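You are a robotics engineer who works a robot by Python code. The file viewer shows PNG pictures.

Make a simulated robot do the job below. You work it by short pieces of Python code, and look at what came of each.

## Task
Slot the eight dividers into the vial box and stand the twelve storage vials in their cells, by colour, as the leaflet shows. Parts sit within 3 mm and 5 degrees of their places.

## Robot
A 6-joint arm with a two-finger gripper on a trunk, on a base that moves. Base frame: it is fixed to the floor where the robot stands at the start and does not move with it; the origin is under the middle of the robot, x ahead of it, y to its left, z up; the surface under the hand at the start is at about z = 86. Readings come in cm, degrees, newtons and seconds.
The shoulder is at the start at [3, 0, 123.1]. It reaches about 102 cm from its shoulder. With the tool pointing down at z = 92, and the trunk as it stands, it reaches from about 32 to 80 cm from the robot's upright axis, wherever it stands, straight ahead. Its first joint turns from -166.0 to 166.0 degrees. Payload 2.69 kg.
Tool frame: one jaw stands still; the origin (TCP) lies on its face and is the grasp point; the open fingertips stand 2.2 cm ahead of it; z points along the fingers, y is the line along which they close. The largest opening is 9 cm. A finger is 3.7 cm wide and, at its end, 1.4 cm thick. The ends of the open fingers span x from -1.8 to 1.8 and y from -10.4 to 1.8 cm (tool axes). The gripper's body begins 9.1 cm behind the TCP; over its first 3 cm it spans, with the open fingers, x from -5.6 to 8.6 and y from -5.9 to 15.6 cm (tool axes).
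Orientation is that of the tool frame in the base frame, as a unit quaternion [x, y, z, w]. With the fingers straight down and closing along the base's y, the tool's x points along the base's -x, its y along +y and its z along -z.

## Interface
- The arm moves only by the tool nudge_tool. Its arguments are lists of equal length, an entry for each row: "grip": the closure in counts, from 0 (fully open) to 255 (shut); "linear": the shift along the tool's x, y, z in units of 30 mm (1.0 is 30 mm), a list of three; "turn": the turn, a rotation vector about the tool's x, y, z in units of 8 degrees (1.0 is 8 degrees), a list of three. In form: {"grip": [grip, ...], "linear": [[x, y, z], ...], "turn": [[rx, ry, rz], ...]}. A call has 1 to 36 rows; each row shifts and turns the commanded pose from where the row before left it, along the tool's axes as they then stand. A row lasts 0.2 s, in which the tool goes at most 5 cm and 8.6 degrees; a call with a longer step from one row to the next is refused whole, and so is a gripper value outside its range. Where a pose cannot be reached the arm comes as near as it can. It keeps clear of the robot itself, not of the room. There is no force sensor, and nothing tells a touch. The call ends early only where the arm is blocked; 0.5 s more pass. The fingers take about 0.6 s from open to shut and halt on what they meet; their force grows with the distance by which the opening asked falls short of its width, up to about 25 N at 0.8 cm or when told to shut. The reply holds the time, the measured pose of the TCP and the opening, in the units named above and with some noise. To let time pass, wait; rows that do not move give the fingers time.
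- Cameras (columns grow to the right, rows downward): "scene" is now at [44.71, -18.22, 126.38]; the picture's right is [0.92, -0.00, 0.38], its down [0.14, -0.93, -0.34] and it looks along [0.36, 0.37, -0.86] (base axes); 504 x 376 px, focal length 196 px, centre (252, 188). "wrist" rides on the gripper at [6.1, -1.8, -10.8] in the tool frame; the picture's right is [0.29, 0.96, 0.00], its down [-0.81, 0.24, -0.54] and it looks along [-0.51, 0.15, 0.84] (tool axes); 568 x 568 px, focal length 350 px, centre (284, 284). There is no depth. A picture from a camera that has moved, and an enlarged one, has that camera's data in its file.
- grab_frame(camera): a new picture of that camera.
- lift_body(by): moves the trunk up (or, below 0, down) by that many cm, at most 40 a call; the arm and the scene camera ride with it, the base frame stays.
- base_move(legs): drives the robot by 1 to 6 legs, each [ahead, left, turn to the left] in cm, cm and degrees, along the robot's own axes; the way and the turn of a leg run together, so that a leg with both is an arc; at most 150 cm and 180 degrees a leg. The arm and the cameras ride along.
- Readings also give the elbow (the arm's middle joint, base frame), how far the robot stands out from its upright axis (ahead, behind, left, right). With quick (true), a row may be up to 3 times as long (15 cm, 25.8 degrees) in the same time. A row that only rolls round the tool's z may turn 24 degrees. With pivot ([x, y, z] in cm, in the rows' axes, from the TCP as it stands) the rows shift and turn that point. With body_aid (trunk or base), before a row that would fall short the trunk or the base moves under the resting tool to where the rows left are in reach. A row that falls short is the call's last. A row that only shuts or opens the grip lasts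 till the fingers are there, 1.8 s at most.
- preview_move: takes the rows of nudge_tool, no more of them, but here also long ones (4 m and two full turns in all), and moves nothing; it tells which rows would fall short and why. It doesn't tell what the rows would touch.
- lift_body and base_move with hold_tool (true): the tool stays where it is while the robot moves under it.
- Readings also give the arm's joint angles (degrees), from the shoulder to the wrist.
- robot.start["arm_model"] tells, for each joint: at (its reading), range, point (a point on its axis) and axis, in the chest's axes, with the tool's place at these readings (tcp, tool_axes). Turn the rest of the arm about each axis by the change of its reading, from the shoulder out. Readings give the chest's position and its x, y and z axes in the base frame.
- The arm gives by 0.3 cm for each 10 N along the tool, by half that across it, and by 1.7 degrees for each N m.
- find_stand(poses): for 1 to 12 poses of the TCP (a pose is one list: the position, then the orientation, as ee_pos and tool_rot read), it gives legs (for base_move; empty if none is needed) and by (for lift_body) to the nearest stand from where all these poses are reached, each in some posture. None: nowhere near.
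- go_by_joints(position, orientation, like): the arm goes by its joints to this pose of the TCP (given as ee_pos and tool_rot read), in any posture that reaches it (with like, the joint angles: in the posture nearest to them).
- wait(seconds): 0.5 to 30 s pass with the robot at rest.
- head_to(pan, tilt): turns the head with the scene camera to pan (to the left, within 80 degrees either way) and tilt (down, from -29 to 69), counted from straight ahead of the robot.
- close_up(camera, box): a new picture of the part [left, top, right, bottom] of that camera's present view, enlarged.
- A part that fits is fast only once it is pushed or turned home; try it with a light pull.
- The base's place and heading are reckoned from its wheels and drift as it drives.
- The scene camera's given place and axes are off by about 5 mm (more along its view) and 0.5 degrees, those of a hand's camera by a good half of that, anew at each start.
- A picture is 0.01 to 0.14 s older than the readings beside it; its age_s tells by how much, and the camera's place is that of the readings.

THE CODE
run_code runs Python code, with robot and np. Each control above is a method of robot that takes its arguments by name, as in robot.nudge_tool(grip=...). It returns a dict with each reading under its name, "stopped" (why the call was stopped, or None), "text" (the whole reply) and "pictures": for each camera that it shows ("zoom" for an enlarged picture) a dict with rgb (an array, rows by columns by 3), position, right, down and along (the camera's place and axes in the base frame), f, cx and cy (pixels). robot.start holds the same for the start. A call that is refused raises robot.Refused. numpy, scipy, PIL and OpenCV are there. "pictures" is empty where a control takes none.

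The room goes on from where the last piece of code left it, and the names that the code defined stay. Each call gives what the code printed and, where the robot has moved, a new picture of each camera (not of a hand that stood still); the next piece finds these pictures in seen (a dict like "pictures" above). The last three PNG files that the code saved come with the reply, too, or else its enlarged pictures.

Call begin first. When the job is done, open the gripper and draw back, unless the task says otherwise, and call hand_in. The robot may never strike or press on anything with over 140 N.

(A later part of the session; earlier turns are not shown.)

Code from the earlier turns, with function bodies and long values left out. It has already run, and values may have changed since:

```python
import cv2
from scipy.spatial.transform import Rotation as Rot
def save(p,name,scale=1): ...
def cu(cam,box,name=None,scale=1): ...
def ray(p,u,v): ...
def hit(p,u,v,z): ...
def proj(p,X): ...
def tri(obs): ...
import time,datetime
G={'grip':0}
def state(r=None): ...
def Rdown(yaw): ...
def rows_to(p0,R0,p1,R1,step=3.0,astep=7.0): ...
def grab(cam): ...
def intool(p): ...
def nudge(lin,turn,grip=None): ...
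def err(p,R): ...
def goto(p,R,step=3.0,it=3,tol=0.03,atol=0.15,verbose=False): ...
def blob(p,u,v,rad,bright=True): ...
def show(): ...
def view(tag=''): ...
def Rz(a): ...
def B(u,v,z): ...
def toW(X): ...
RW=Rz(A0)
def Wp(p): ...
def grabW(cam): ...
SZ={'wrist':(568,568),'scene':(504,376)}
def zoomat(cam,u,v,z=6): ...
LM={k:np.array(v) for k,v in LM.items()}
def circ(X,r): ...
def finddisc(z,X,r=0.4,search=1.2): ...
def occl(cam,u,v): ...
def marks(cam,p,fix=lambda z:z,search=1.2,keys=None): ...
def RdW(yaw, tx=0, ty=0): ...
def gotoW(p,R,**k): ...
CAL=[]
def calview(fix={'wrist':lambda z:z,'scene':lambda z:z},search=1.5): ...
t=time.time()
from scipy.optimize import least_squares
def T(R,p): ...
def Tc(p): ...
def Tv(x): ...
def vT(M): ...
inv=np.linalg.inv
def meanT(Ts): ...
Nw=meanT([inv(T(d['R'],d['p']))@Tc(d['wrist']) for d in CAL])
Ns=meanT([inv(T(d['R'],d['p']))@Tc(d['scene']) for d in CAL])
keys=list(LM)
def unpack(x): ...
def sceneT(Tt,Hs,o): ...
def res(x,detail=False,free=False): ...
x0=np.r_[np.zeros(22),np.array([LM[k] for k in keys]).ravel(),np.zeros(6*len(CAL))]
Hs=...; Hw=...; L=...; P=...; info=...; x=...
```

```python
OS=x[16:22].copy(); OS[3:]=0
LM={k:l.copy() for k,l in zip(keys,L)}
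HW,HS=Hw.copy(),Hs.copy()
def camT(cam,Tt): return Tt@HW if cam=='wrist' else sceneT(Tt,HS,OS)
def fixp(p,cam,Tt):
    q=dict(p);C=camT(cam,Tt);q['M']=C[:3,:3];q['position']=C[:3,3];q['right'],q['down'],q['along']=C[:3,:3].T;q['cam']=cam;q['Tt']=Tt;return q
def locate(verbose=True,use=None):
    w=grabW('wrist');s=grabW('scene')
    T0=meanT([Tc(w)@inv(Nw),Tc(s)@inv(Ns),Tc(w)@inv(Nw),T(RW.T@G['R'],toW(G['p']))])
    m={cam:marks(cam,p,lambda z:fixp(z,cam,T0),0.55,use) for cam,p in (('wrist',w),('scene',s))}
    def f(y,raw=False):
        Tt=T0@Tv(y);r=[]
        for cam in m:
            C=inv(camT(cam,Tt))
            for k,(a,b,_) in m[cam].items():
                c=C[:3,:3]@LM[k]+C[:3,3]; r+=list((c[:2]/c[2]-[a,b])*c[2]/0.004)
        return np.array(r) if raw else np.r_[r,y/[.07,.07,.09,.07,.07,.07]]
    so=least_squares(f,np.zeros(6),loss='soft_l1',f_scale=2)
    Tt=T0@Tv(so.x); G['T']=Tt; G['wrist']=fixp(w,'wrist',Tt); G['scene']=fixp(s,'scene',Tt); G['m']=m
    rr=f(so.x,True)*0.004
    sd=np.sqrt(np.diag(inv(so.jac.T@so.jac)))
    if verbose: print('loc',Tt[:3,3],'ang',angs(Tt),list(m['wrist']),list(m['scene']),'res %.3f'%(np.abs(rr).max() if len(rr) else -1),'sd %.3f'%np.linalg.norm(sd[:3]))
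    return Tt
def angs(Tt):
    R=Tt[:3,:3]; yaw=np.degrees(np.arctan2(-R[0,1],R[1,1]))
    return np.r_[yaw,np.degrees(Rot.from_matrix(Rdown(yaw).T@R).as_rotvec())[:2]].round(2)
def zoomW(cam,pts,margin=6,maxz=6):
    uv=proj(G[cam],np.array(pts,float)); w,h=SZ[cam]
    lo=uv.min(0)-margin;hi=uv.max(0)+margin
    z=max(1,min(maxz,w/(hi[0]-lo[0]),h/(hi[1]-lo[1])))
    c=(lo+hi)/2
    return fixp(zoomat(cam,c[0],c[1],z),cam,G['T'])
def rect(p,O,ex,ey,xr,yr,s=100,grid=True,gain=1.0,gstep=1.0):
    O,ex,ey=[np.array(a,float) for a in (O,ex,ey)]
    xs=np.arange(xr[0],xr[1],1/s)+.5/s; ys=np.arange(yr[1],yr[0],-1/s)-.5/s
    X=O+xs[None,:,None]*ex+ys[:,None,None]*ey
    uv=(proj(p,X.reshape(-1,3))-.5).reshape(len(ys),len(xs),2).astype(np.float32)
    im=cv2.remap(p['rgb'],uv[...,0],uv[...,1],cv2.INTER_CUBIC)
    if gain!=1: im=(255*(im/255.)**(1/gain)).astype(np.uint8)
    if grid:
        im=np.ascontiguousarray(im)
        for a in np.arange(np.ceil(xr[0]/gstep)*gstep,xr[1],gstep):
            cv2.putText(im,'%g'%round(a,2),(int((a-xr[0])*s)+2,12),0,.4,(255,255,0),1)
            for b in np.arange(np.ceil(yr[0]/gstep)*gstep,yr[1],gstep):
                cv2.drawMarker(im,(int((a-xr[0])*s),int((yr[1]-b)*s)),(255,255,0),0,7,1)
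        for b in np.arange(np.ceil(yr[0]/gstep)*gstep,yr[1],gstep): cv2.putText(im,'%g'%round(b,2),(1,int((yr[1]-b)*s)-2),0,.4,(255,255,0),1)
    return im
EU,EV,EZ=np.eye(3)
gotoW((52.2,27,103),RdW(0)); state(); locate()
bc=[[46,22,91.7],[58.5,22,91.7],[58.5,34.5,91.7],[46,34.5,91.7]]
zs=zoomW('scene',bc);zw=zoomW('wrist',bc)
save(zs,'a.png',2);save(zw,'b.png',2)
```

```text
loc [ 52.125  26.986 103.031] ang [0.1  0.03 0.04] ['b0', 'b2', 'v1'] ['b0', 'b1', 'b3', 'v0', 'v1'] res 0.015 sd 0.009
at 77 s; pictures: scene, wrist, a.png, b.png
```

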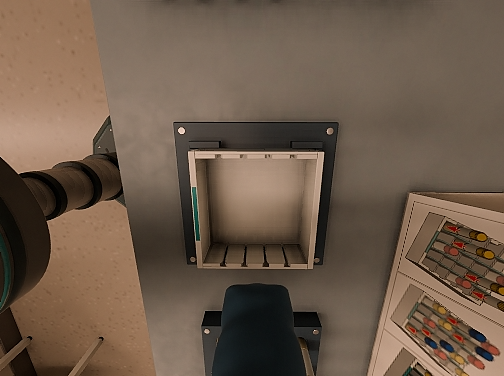

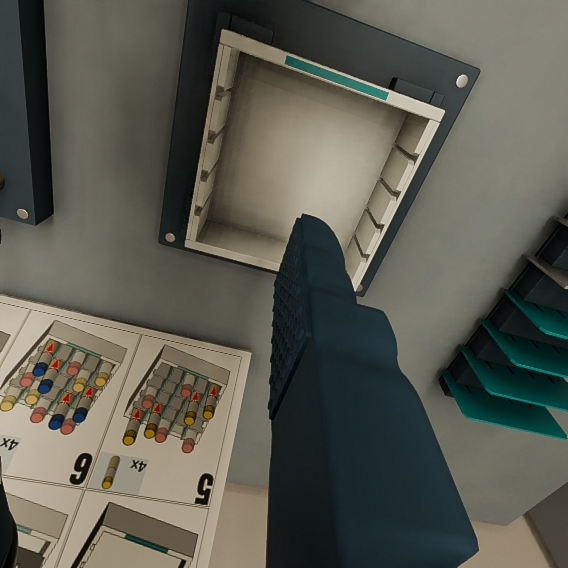

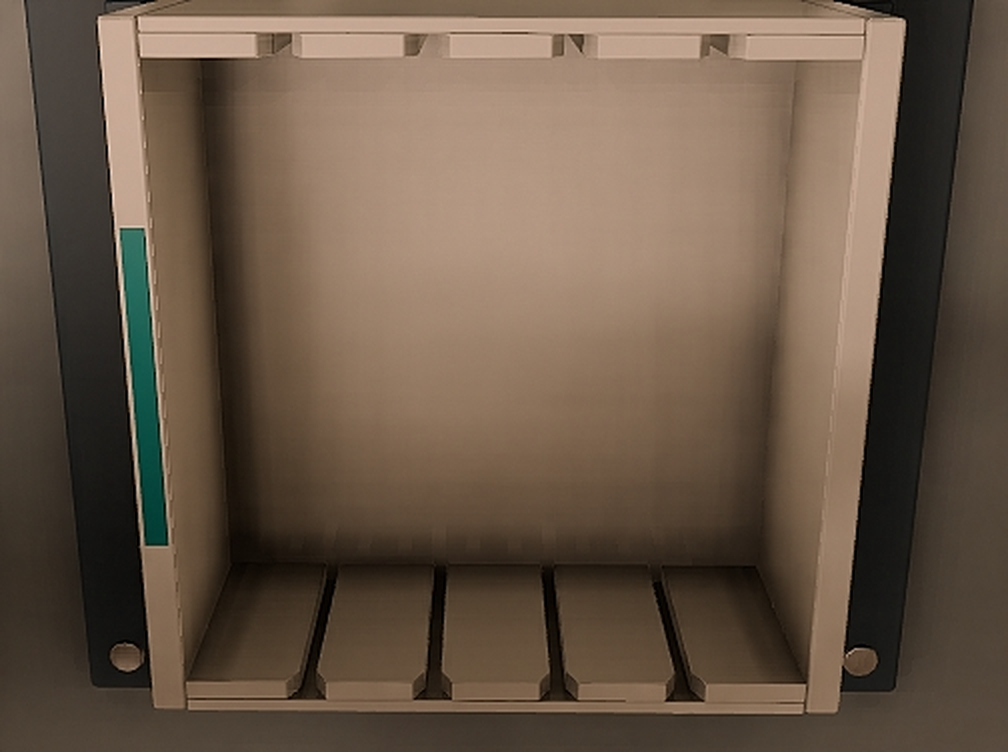

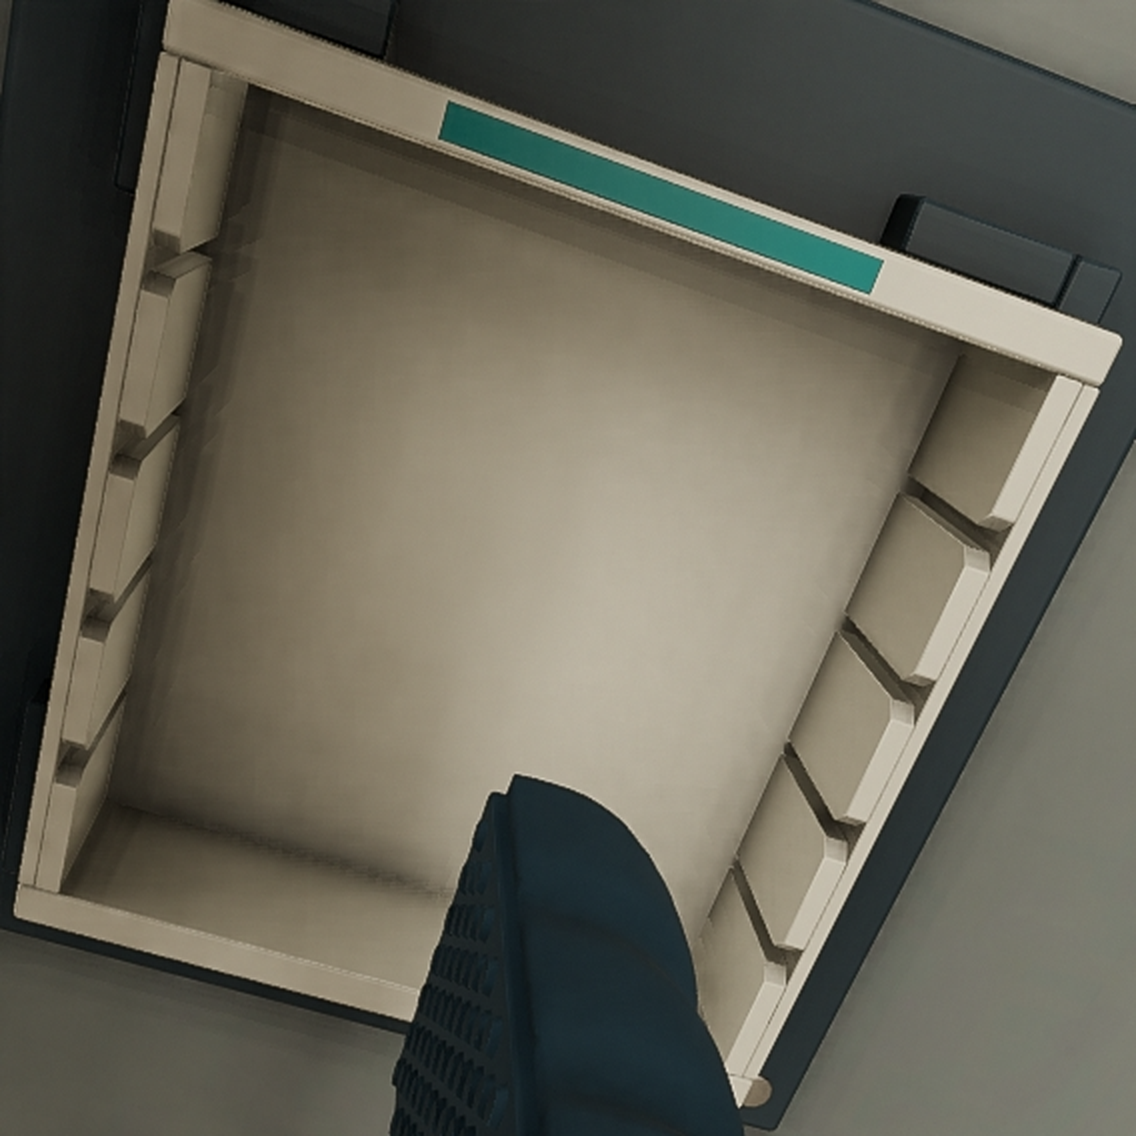

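```python
def tri2(a,b,pa,pb,sc=2): return tri([(pa,a[0]/sc,a[1]/sc),(pb,b[0]/sc,b[1]/sc)])
for n,(a,b) in dict(l1=((120,229),(884,261)),l2=((145,229),(871,293)),l3=((145,546),(448,102)),l4=((168,546),(438,138)),c=((806,700),(36,887)),c2=((139,34),(1082,382)),c3=((187,697),(180,58)),fl=((757,566),(110,798)),fl2=((203,60),(962,355))).items():
    print(n,*tri2(a,b,zs,zw))
```

```text
l1 [45.811 31.229 91.287] [array([-0.1, -0.1]), array([-0.2,  0.1])]
l2 [46.212 31.23  91.261] [array([-0.5, -0.2]), array([-0.6,  0.5])]
l3 [45.804 25.256 91.312] [array([0.1, 0. ]), array([ 0.1, -0.1])]
l4 [46.209 25.245 91.284] [array([-0.1, -0. ]), array([-0.1,  0.1])]
c [58.089 21.971 91.185] [array([-0.2, -0.1]), array([-0.1,  0.2])]
c2 [46.348 34.482 91.204] [array([-0.3, -0.2]), array([-0.4,  0.3])]
c3 [46.327 21.952 91.173] [array([0.2, 0.1]), array([ 0.2, -0.3])]
fl [58.015 22.424 87.204] [array([-0.5, -0.3]), array([-0.4,  0.6])]
fl2 [46.614 33.728 88.258] [array([-1.3, -0.7]), array([-1.6,  1.3])]
at 77 s; pictures: none, as the robot has not moved
```

```python
ZR=91.21
z1=zoomW('scene',[[45.6,34,ZR],[52.5,35,ZR]],3);z2=zoomW('scene',[[52,34,ZR],[59,35,ZR]],3)
z3=zoomW('scene',[[45.6,21.5,ZR],[52.5,22.5,ZR]],3);z4=zoomW('scene',[[52,21.5,ZR],[59,22.5,ZR]],3)
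ims=[rect(z1,[0,0,ZR],EU,EV,(45.5,52.5),(33.6,35.1),160,gstep=.5,gain=1.2),rect(z2,[0,0,ZR],EU,EV,(52,59),(33.6,35.1),160,gstep=.5,gain=1.2),rect(z3,[0,0,ZR],EU,EV,(45.5,52.5),(21.4,22.9),160,gstep=.5,gain=1.4),rect(z4,[0,0,ZR],EU,EV,(52,59),(21.4,22.9),160,gstep=.5,gain=1.4)]
save(np.vstack(ims),'a.png')
save(rect(zw,[0,0,ZR],EU,EV,(45.2,59.2),(21.2,35.2),75),'b.png')
```

```text
at 77 s; pictures: a.png, b.png
```

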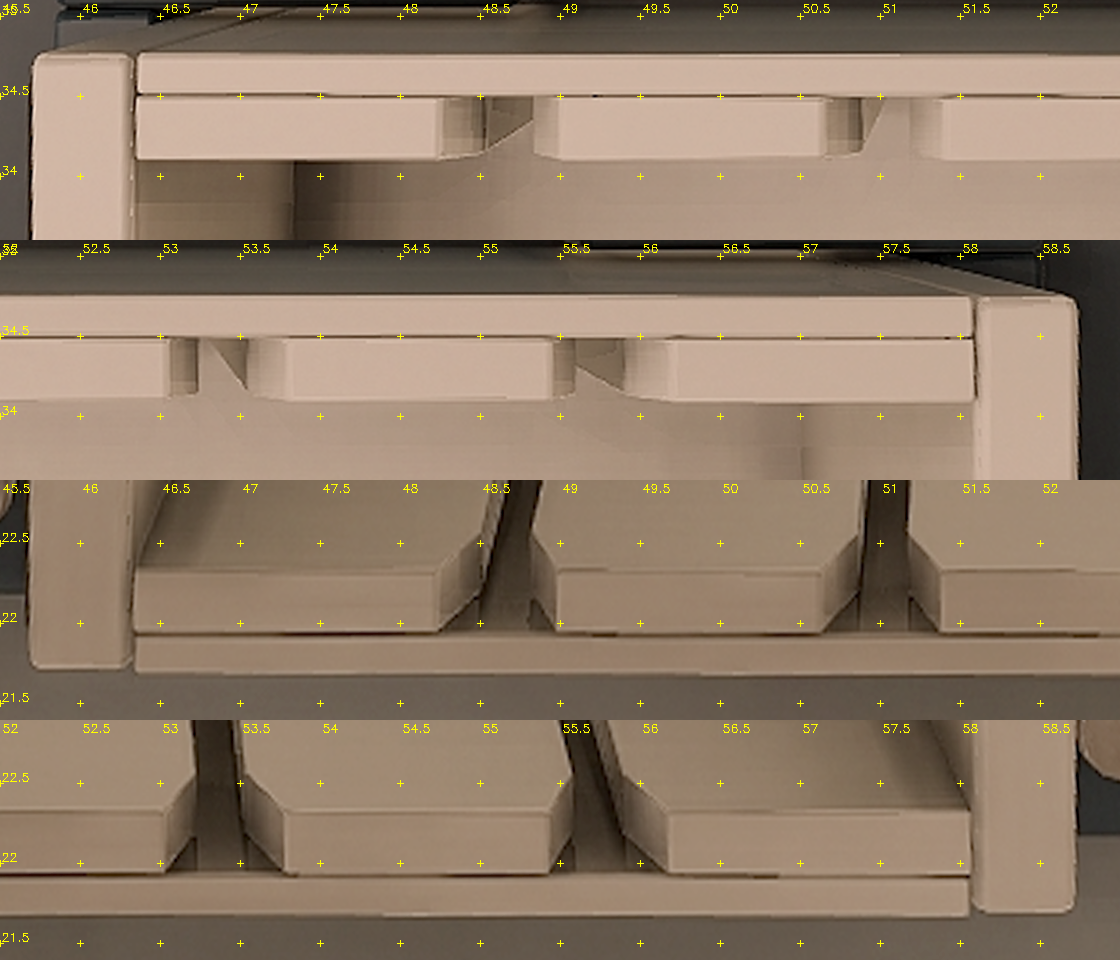

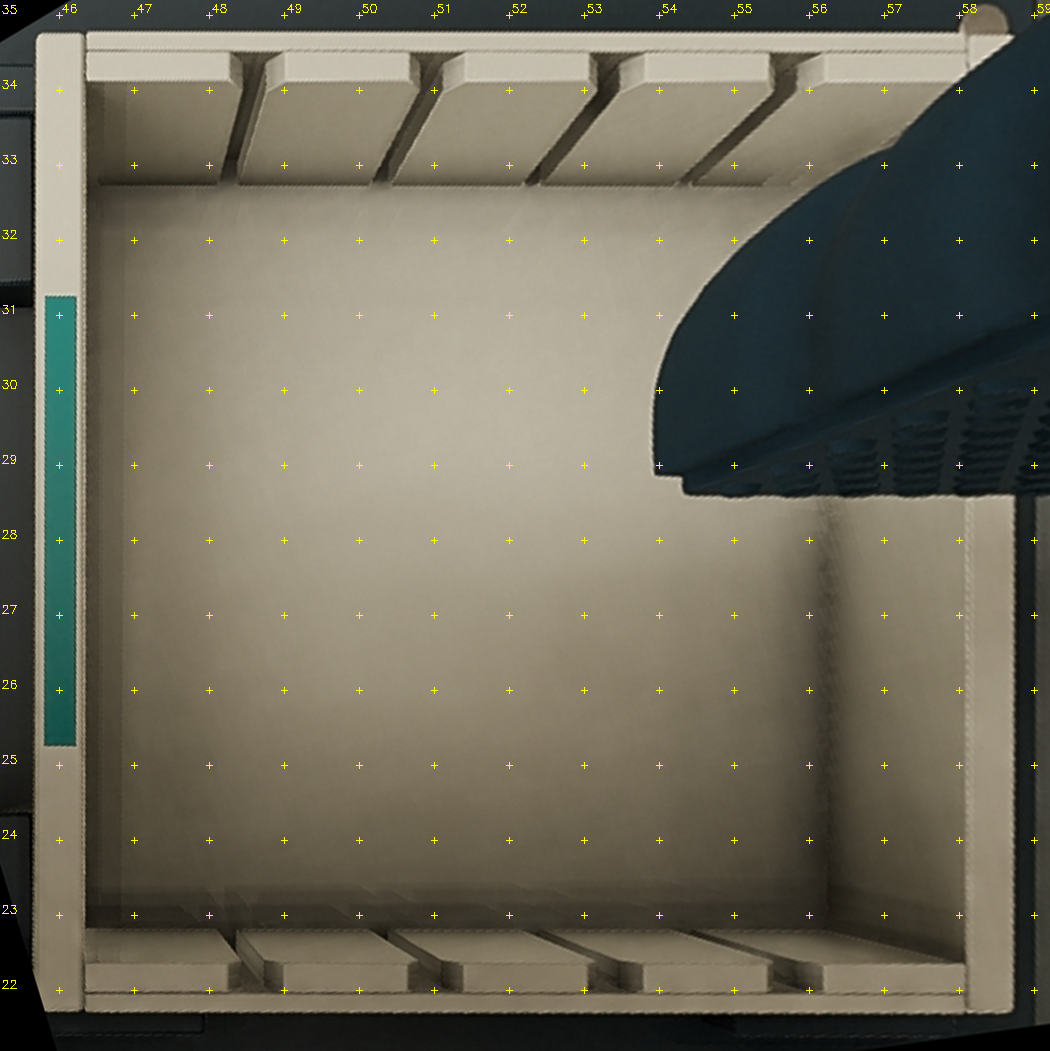

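```python
BOXU,BOXV,PITCH,ZF=52.205,28.215,2.395,87.08
gotoW((50,46,104),RdW(0)); state(); locate()
A_s=zoomW('scene',[[42,48,92.5],[56,62,92.5],[42,62,92.5],[56,48,87]]);A_s2=zoomW('scene',[[55,48,92.5],[68,62,92.5],[55,62,92.5],[68,48,87]])
save(A_s,'a.png',2);save(A_s2,'c.png',2)
gotoW((48,54,103),RdW(90)); state(); locate()
B_s=zoomW('scene',[[42,48,92.5],[56,62,92.5],[42,62,92.5],[42,48,87]])
save(B_s,'b.png',2)
```

```text
loc [ 50.086  46.009 103.969] ang [0.09 0.04 0.04] ['b0', 'b1', 'r0', 'r1'] ['b0', 'b1'] res 0.004 sd 0.014
loc [ 47.895  53.941 103.092] ang [89.9  -0.39 -0.03] [] ['b0', 'b1', 'r0', 'r1'] res 0.003 sd 0.019
at 84 s; pictures: scene, wrist, a.png, c.png, b.png
```

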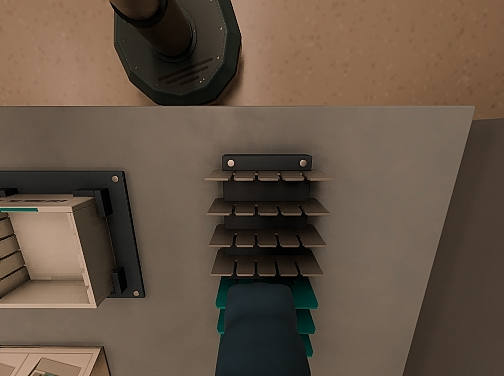

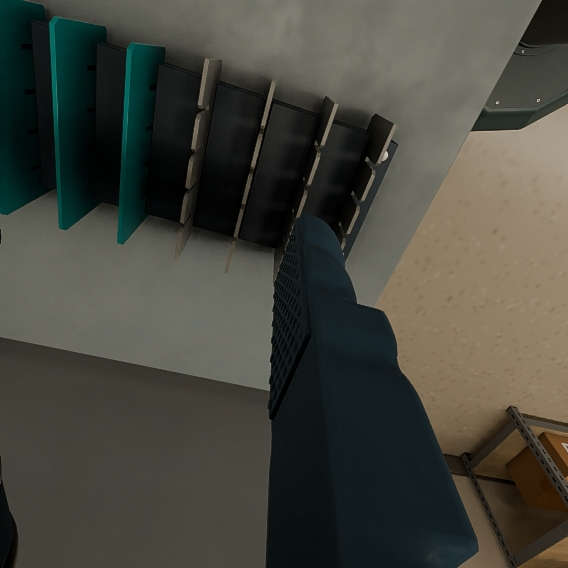

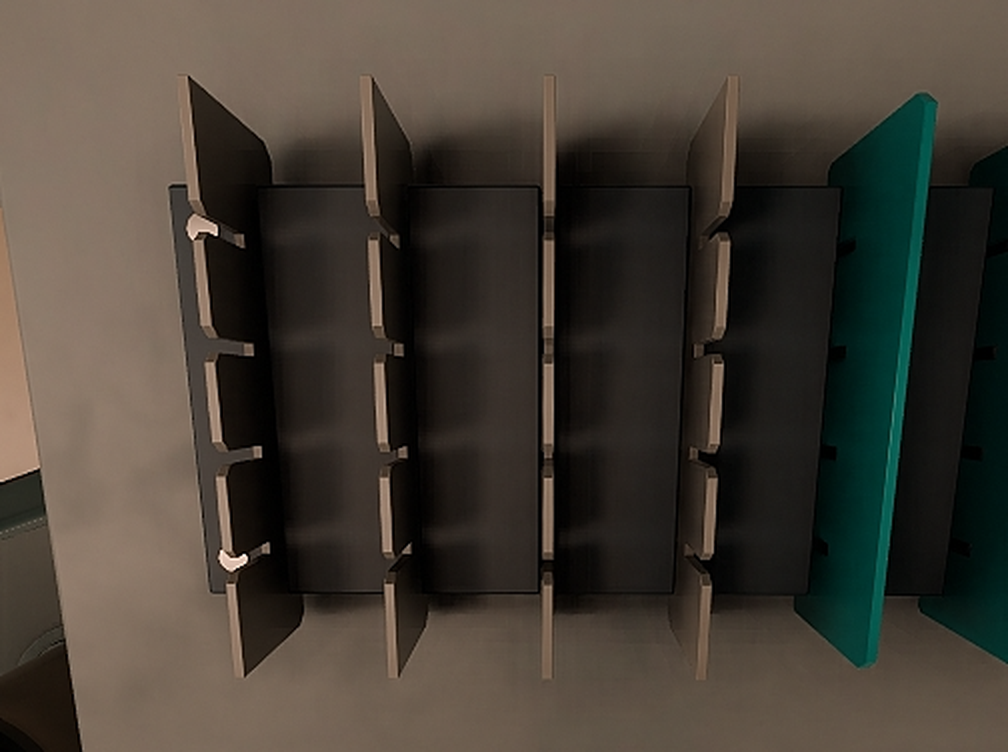

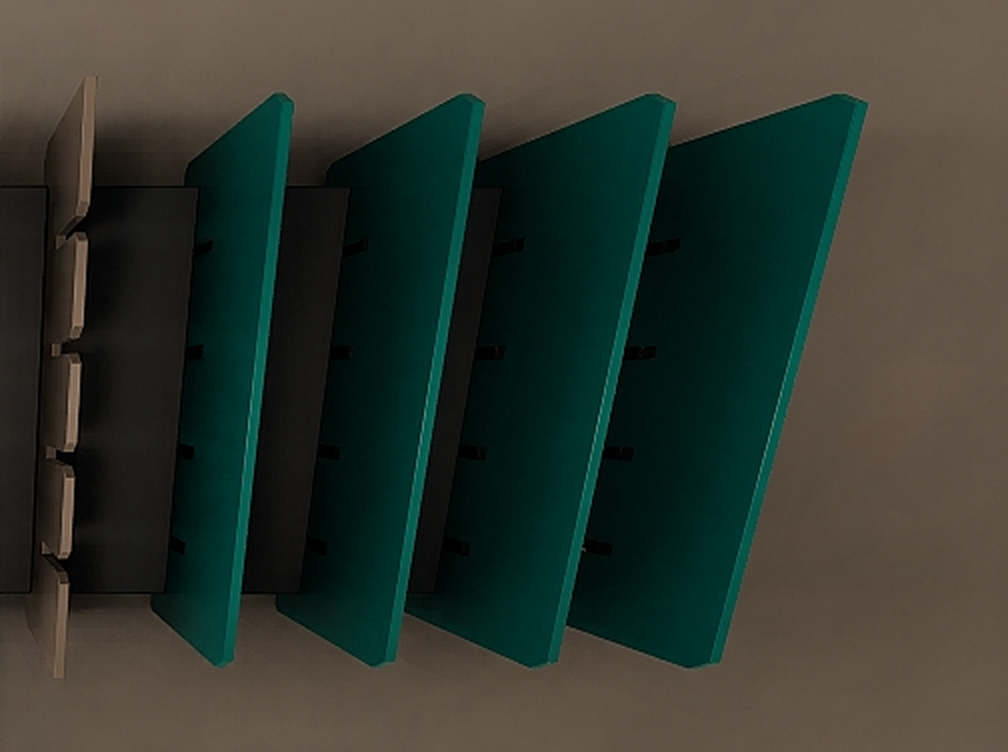

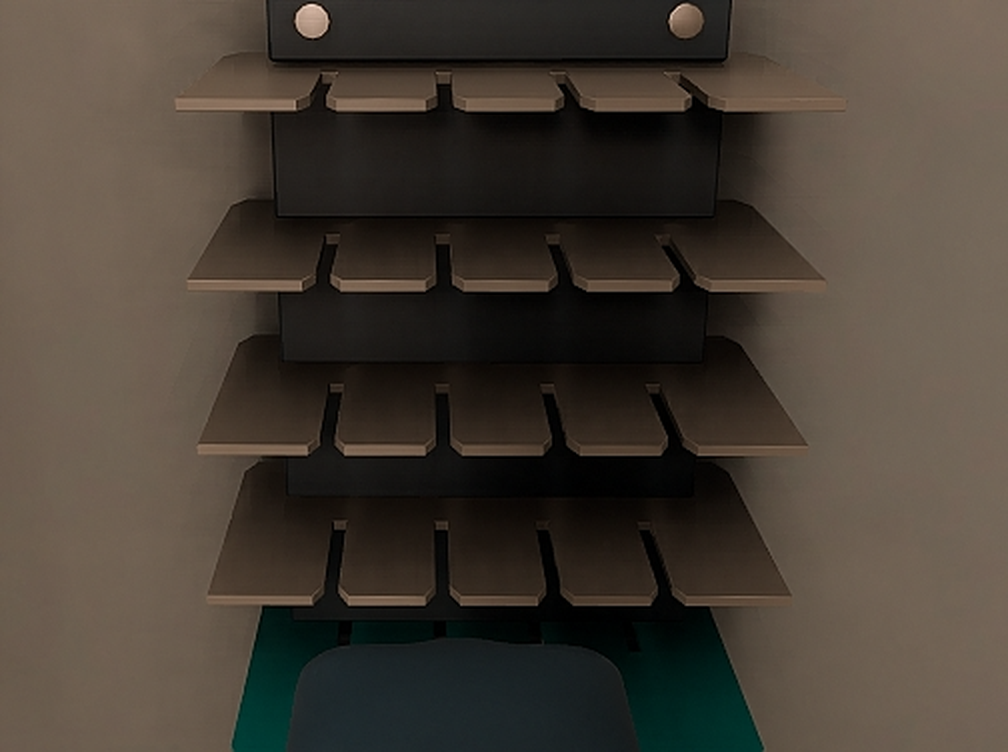

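```python
for n,(a,b) in dict(g0a=((238,677),(176,104)),g0b=((183,76),(846,105)),g1a=((393,678),(188,285)),g1b=((366,76),(825,286)),g2a=((547,678),(198,449)),g2b=((549,76),(807,450)),g3a=((701,679),(207,600)),g3b=((733,76),(791,600))).items():
    print(n,*tri2(a,b,A_s,B_s))
B_w=zoomW('wrist',[[55,49,93],[62,49,93],[55,61,93],[62,61,93]]);save(B_w,'b.png',2)
save(np.vstack([rect(B_s,[53.3,0,0],EV,EZ,(48,62.5),(86,94),70,gain=1.4),rect(A_s2,[66.2,0,0],EV,EZ,(48,62.5),(86,94),70,gain=1.6)]),'a.png')
```

```text
g0a [42.64  48.998 91.973] [array([0., 0.]), array([ 0., -0.])]
g0b [42.685 61.385 91.922] [array([-0.1, -0.4]), array([-0.4,  0. ])]
g1a [46.25  48.984 91.942] [array([-0. , -0.1]), array([-0.2,  0. ])]
g1b [46.278 61.369 91.926] [array([-0., -0.]), array([-0.,  0.])]
g2a [49.844 48.975 91.92 ] [array([0. , 0.1]), array([ 0.1, -0. ])]
g2b [49.859 61.366 91.922] [array([0. , 0.1]), array([0., 0.])]
g3a [53.43  48.968 91.951] [array([0. , 0.2]), array([ 0.2, -0.1])]
g3b [53.455 61.374 91.901] [array([-0. , -0.1]), array([-0., -0.])]
at 84 s; pictures: b.png, a.png
```

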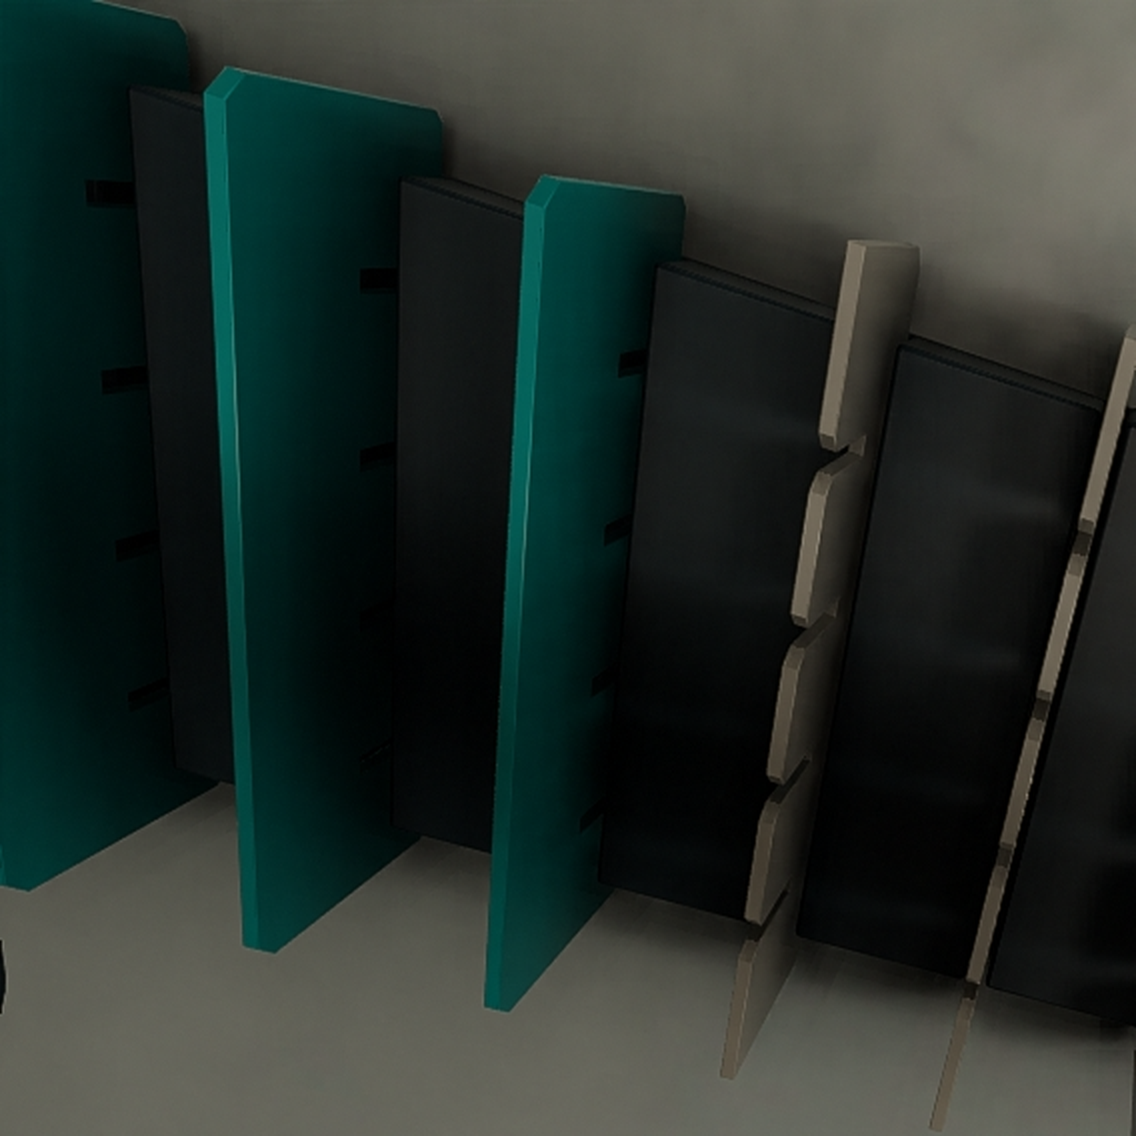

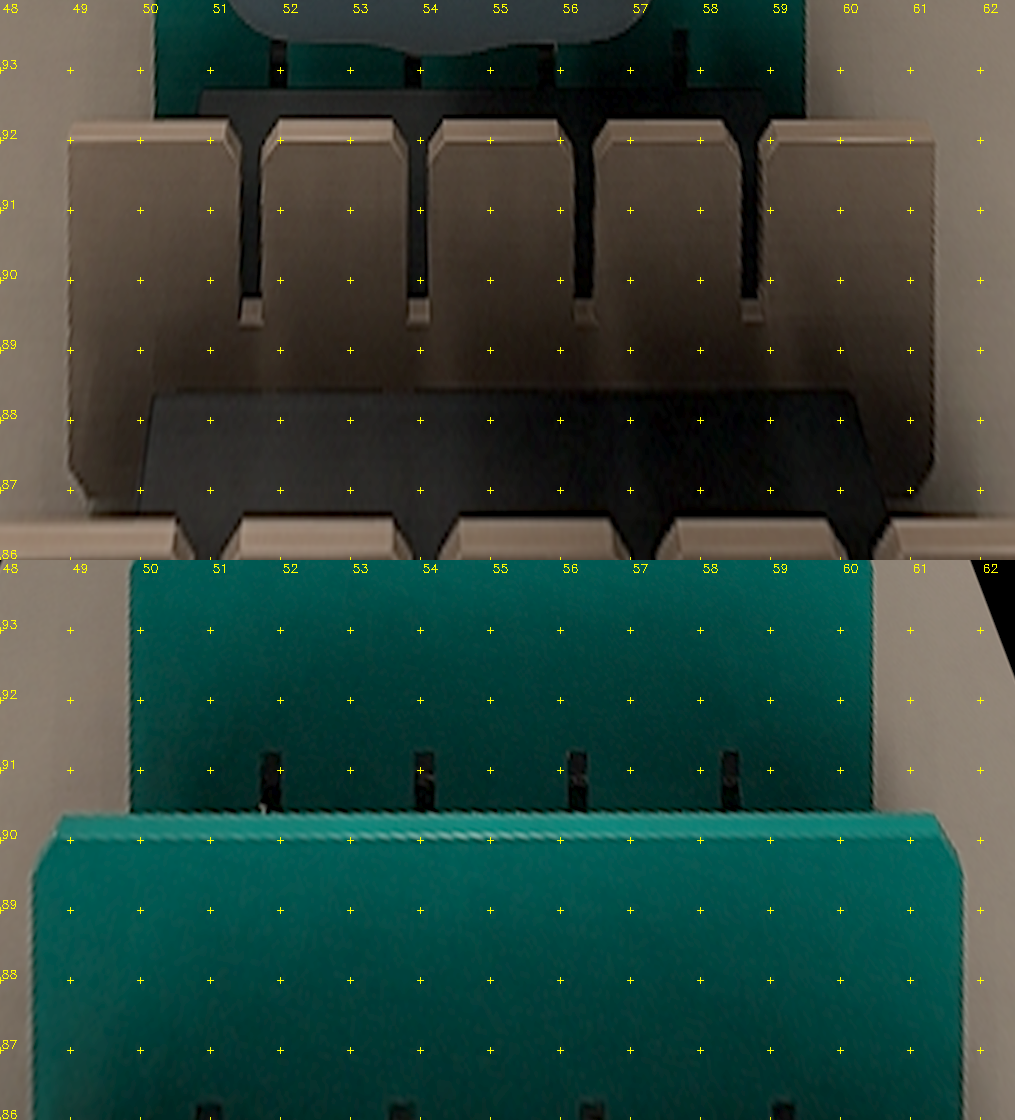

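```python
save(np.vstack([rect(A_s2,[67.73,0,0],EV,EZ,(48,62.5),(86,95),70,gain=1.6),rect(B_w,[60.54,0,0],EV,EZ,(48,62.5),(86,95),70,gain=1.8)]),'a.png')
def toolcam(p):
    q=dict(p);C=inv(p['Tt'])@Tc(p);q['M']=C[:3,:3];q['position']=C[:3,3];q['right'],q['down'],q['along']=C[:3,:3].T;return q
def tw(pts,Tt=None):
    Tt=G['T'] if Tt is None else Tt
    return np.atleast_2d(pts)@Tt[:3,:3].T+Tt[:3,3]
fw=toolcam(zoomW('wrist',tw([[-2,0,2.4],[2,0,2.4],[2,1.5,2.4],[2,0,-2.5],[-2,0,-2.5]])))
fs=toolcam(zoomW('scene',tw([[-2,0,2.4],[2,0,2.4],[2,1.8,2.4],[2,1.8,-1],[-2,1.8,-1]])))
print(fw['position'],fs['position'])
save((255*(fw['rgb']/255.)**.6).astype(np.uint8),'b.png',2);save((255*(fs['rgb']/255.)**.6).astype(np.uint8),'c.png',2)
```

```text
[  5.999  -1.738 -10.443] [ 0.331  9.326 -7.183]
at 84 s; pictures: a.png, b.png, c.png
```

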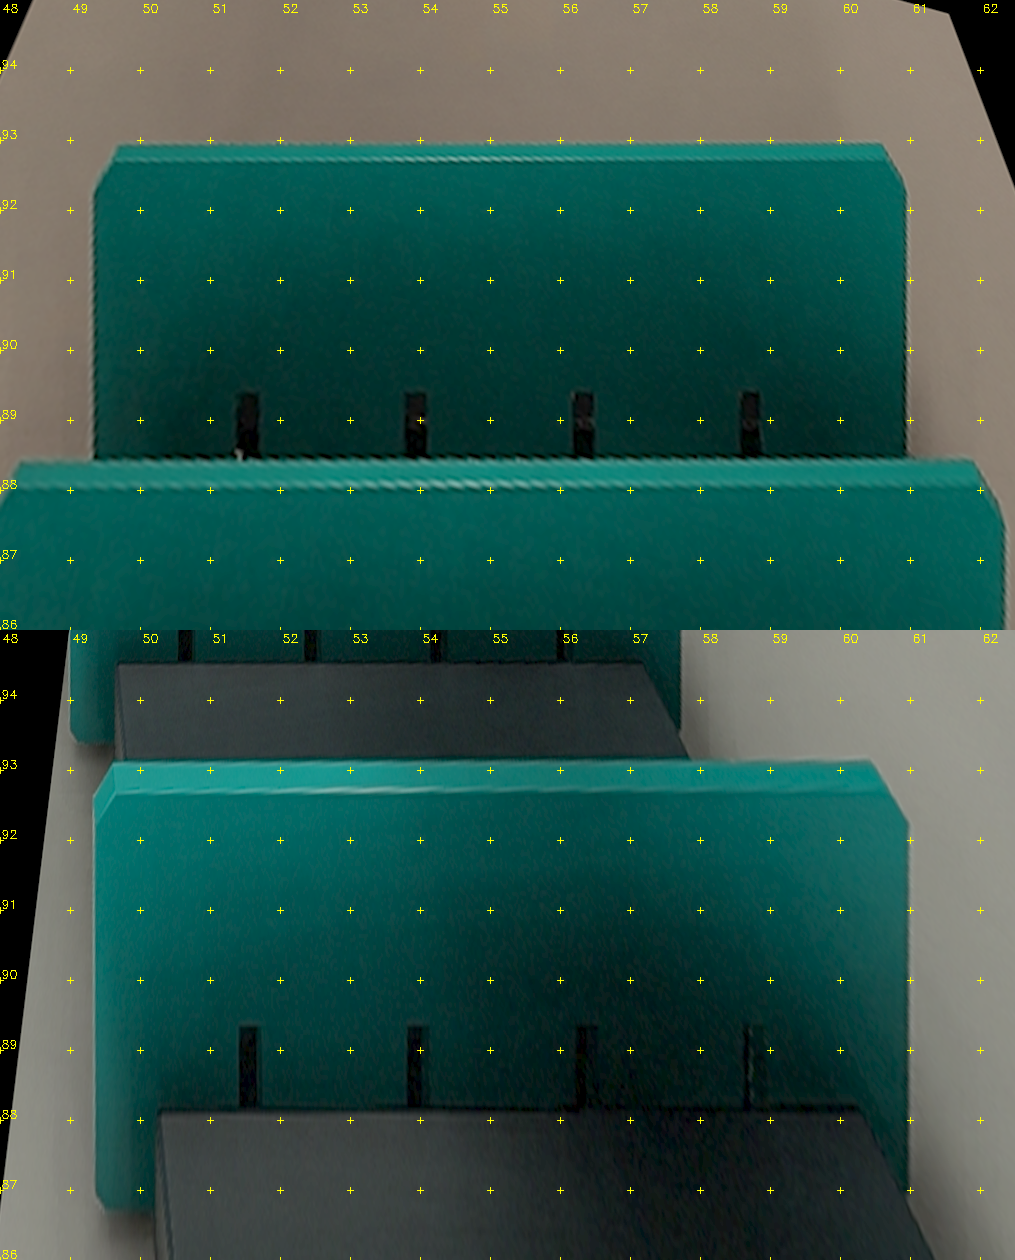

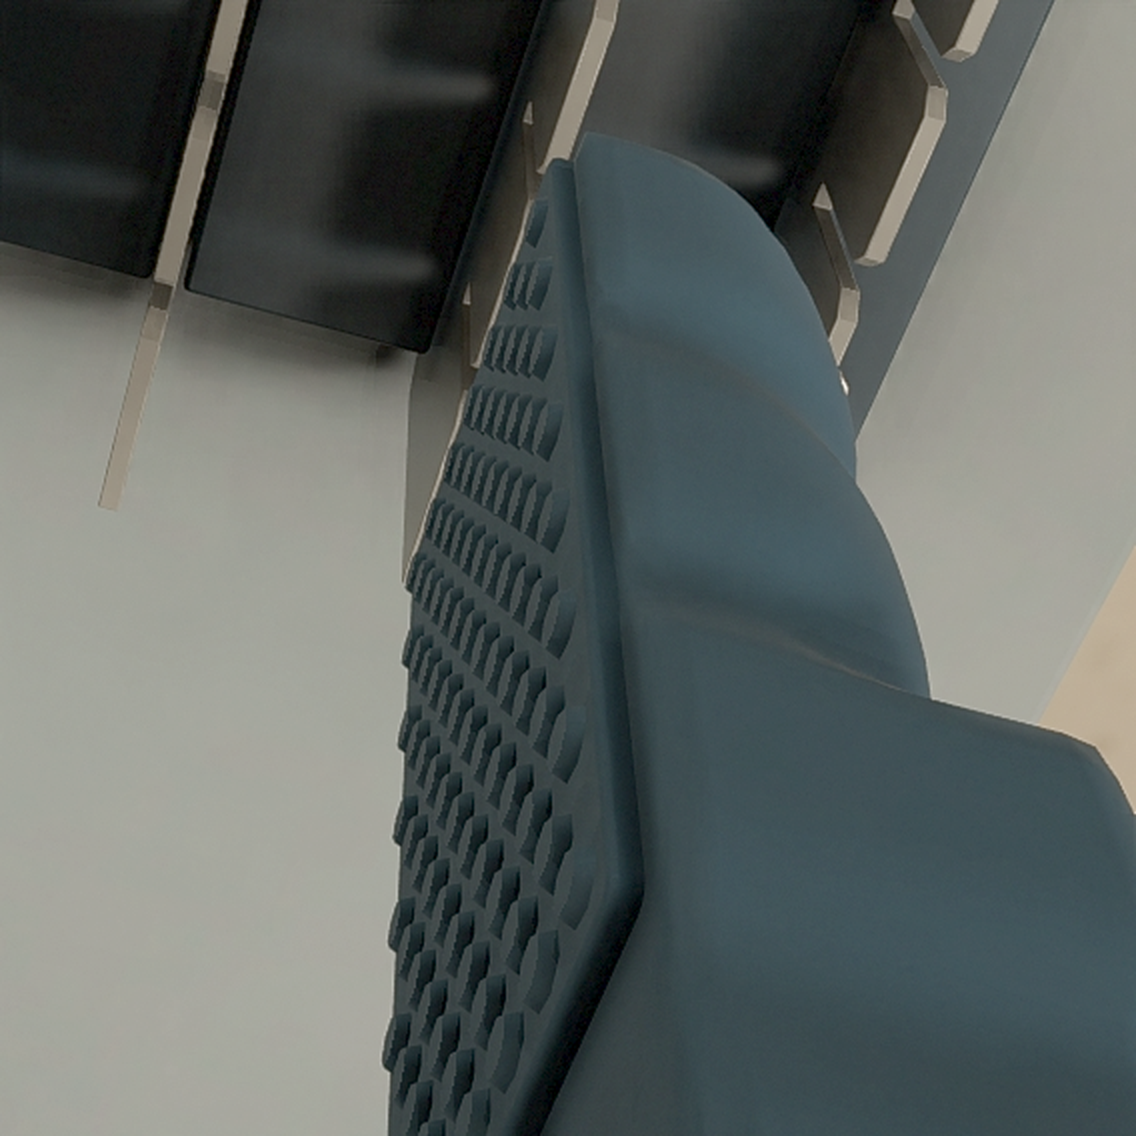

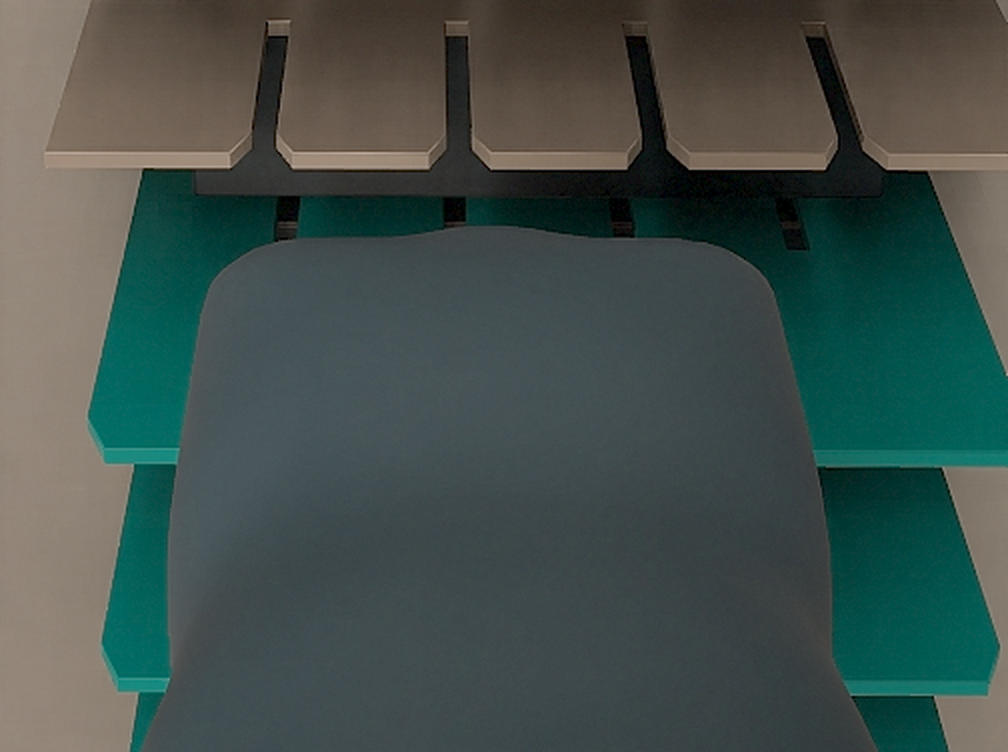

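```python
fw0=toolcam(G['wrist'])
save(np.hstack([rect(fw,[0,0,0],EU,-EZ,(-3,3),(-3,3),90,gain=1.8),rect(fs,[0,0,2.2],EU,EV,(-3,3),(-3,3),90,gain=1.8)]),'a.png')
def grip(g,rows=1):
    r=nudge([[0,0,0]]*rows,[[0,0,0]]*rows,grip=g); return G['w']
for g in (200,220,235,255,225): print(g,grip(g))
locate()
fw2=toolcam(zoomW('wrist',tw([[-2,0,2.4],[2,0,2.4],[2,1.5,2.4],[2,-3,2.4],[2,0,-2.5],[-2,0,-2.5]])));save((255*(fw2['rgb']/255.)**.6).astype(np.uint8),'b.png',2)
```

```text
200 1.98
220 1.23
235 0.75
255 0.0
225 1.11
loc [ 47.846  53.89  103.125] ang [89.93 -0.27 -0.35] [] ['b0', 'b1', 'r0', 'r1'] res 0.004 sd 0.019
at 87 s; pictures: scene, wrist, a.png, b.png
```

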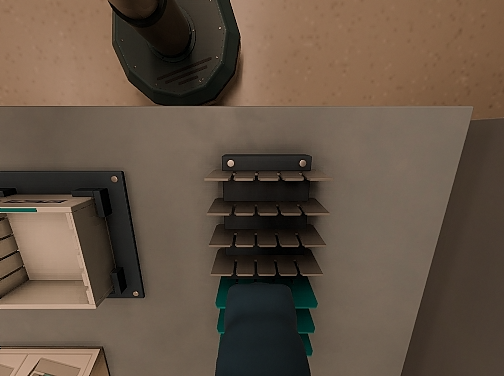

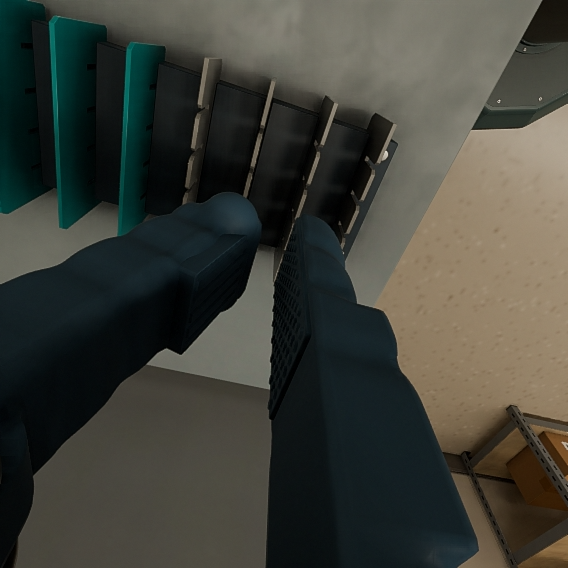

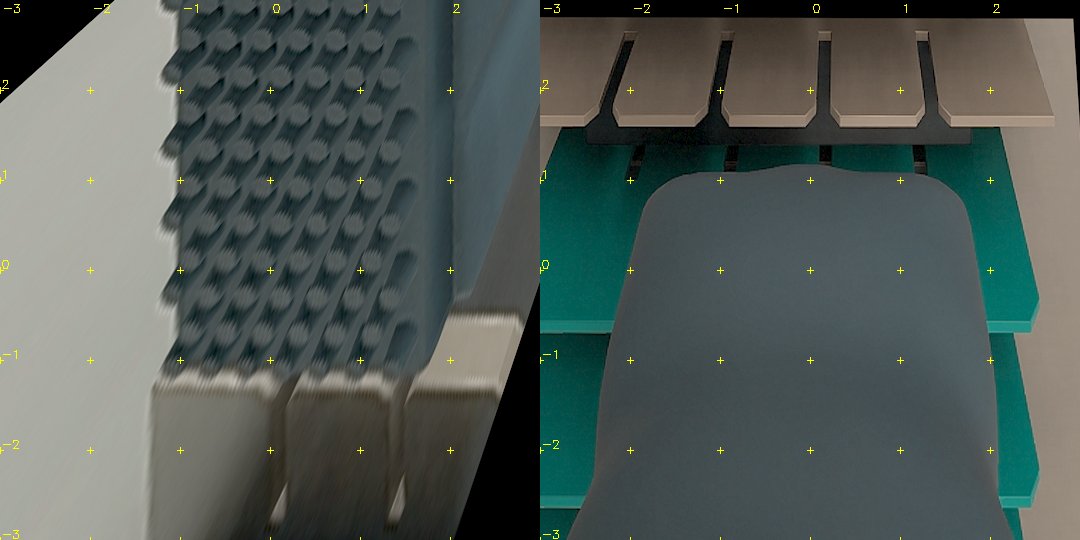

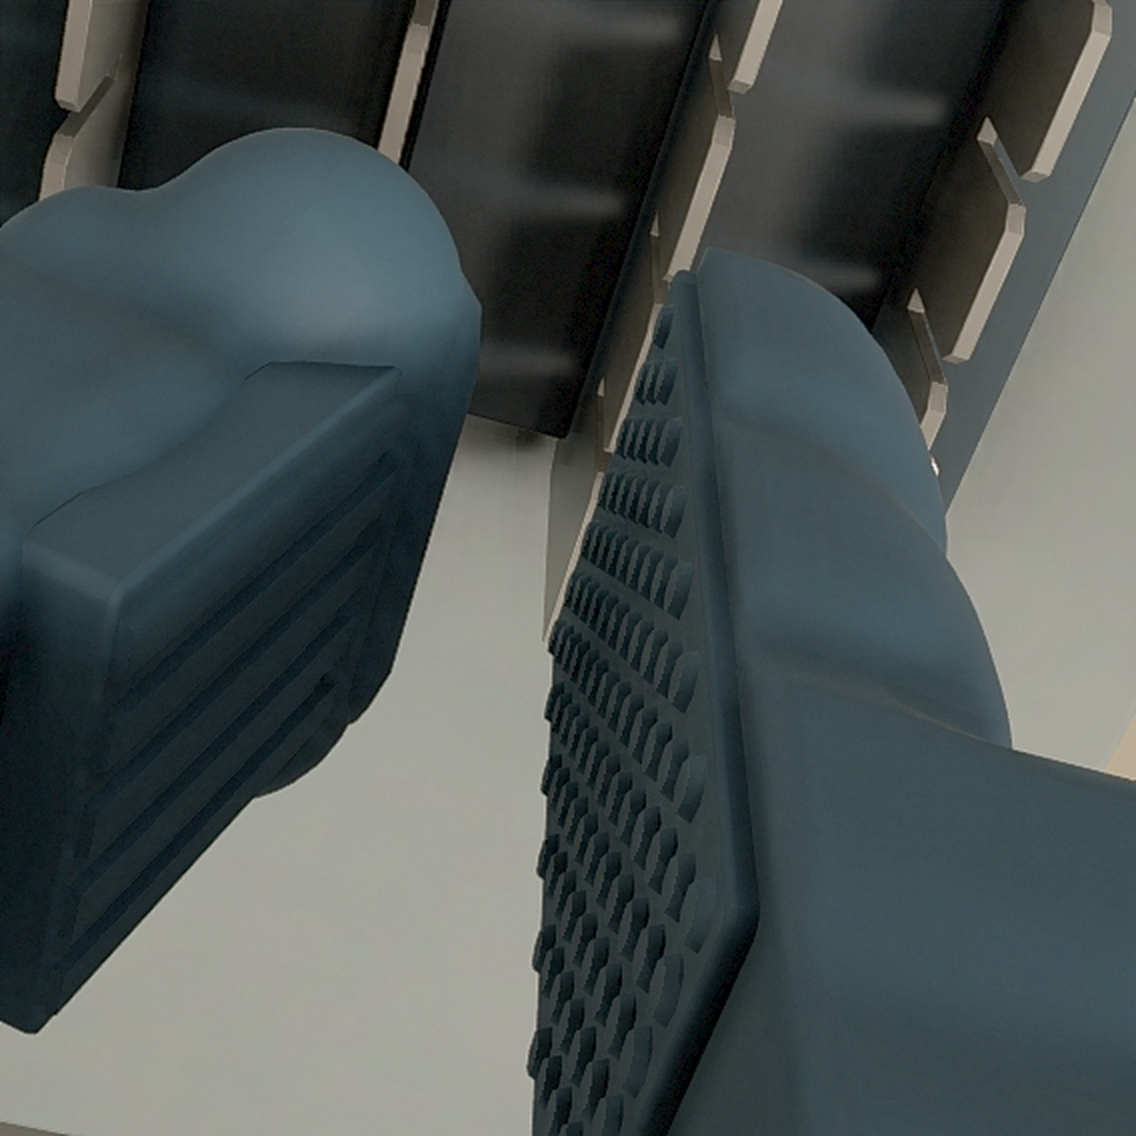

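```python
def sym(p,a,b,sc=2,xc=-0.1):
    o,d1=ray(p,a[0]/sc,a[1]/sc);_,d2=ray(p,b[0]/sc,b[1]/sc)
    d1=d1/d1[2];d2=d2/d2[2]; t=2*(xc-o[0])/(d1[0]+d2[0]); return o+t*d1,o+t*d2
print('moving pad root',*sym(fw2,(120,600),(50,1020)))
print('moving tip',*sym(fw2,(480,310),(390,680)))
print('fixed pad tip',*sym(fw2,(680,272),(552,655)))
grip(255)
locate()
fw3=toolcam(zoomW('wrist',tw([[-2,0,2.4],[2,0,2.4],[2,1.5,2.4],[2,-3,2.4],[2,0,-2.5],[-2,0,-2.5]])));save((255*(fw3['rgb']/255.)**.6).astype(np.uint8),'b.png',2)
```

```text
moving pad root [ 1.182 -2.499 -3.199] [-1.382 -2.436 -3.199]
moving tip [ 1.302 -1.135  0.686] [-1.502 -1.03   0.686]
fixed pad tip [1.481 0.128 1.798] [-1.681  0.149  1.798]
loc [ 47.834  53.908 103.09 ] ang [89.93 -0.32 -0.29] [] ['b0', 'b1', 'r0', 'r1'] res 0.003 sd 0.018
at 88 s; pictures: scene, wrist, b.png
```

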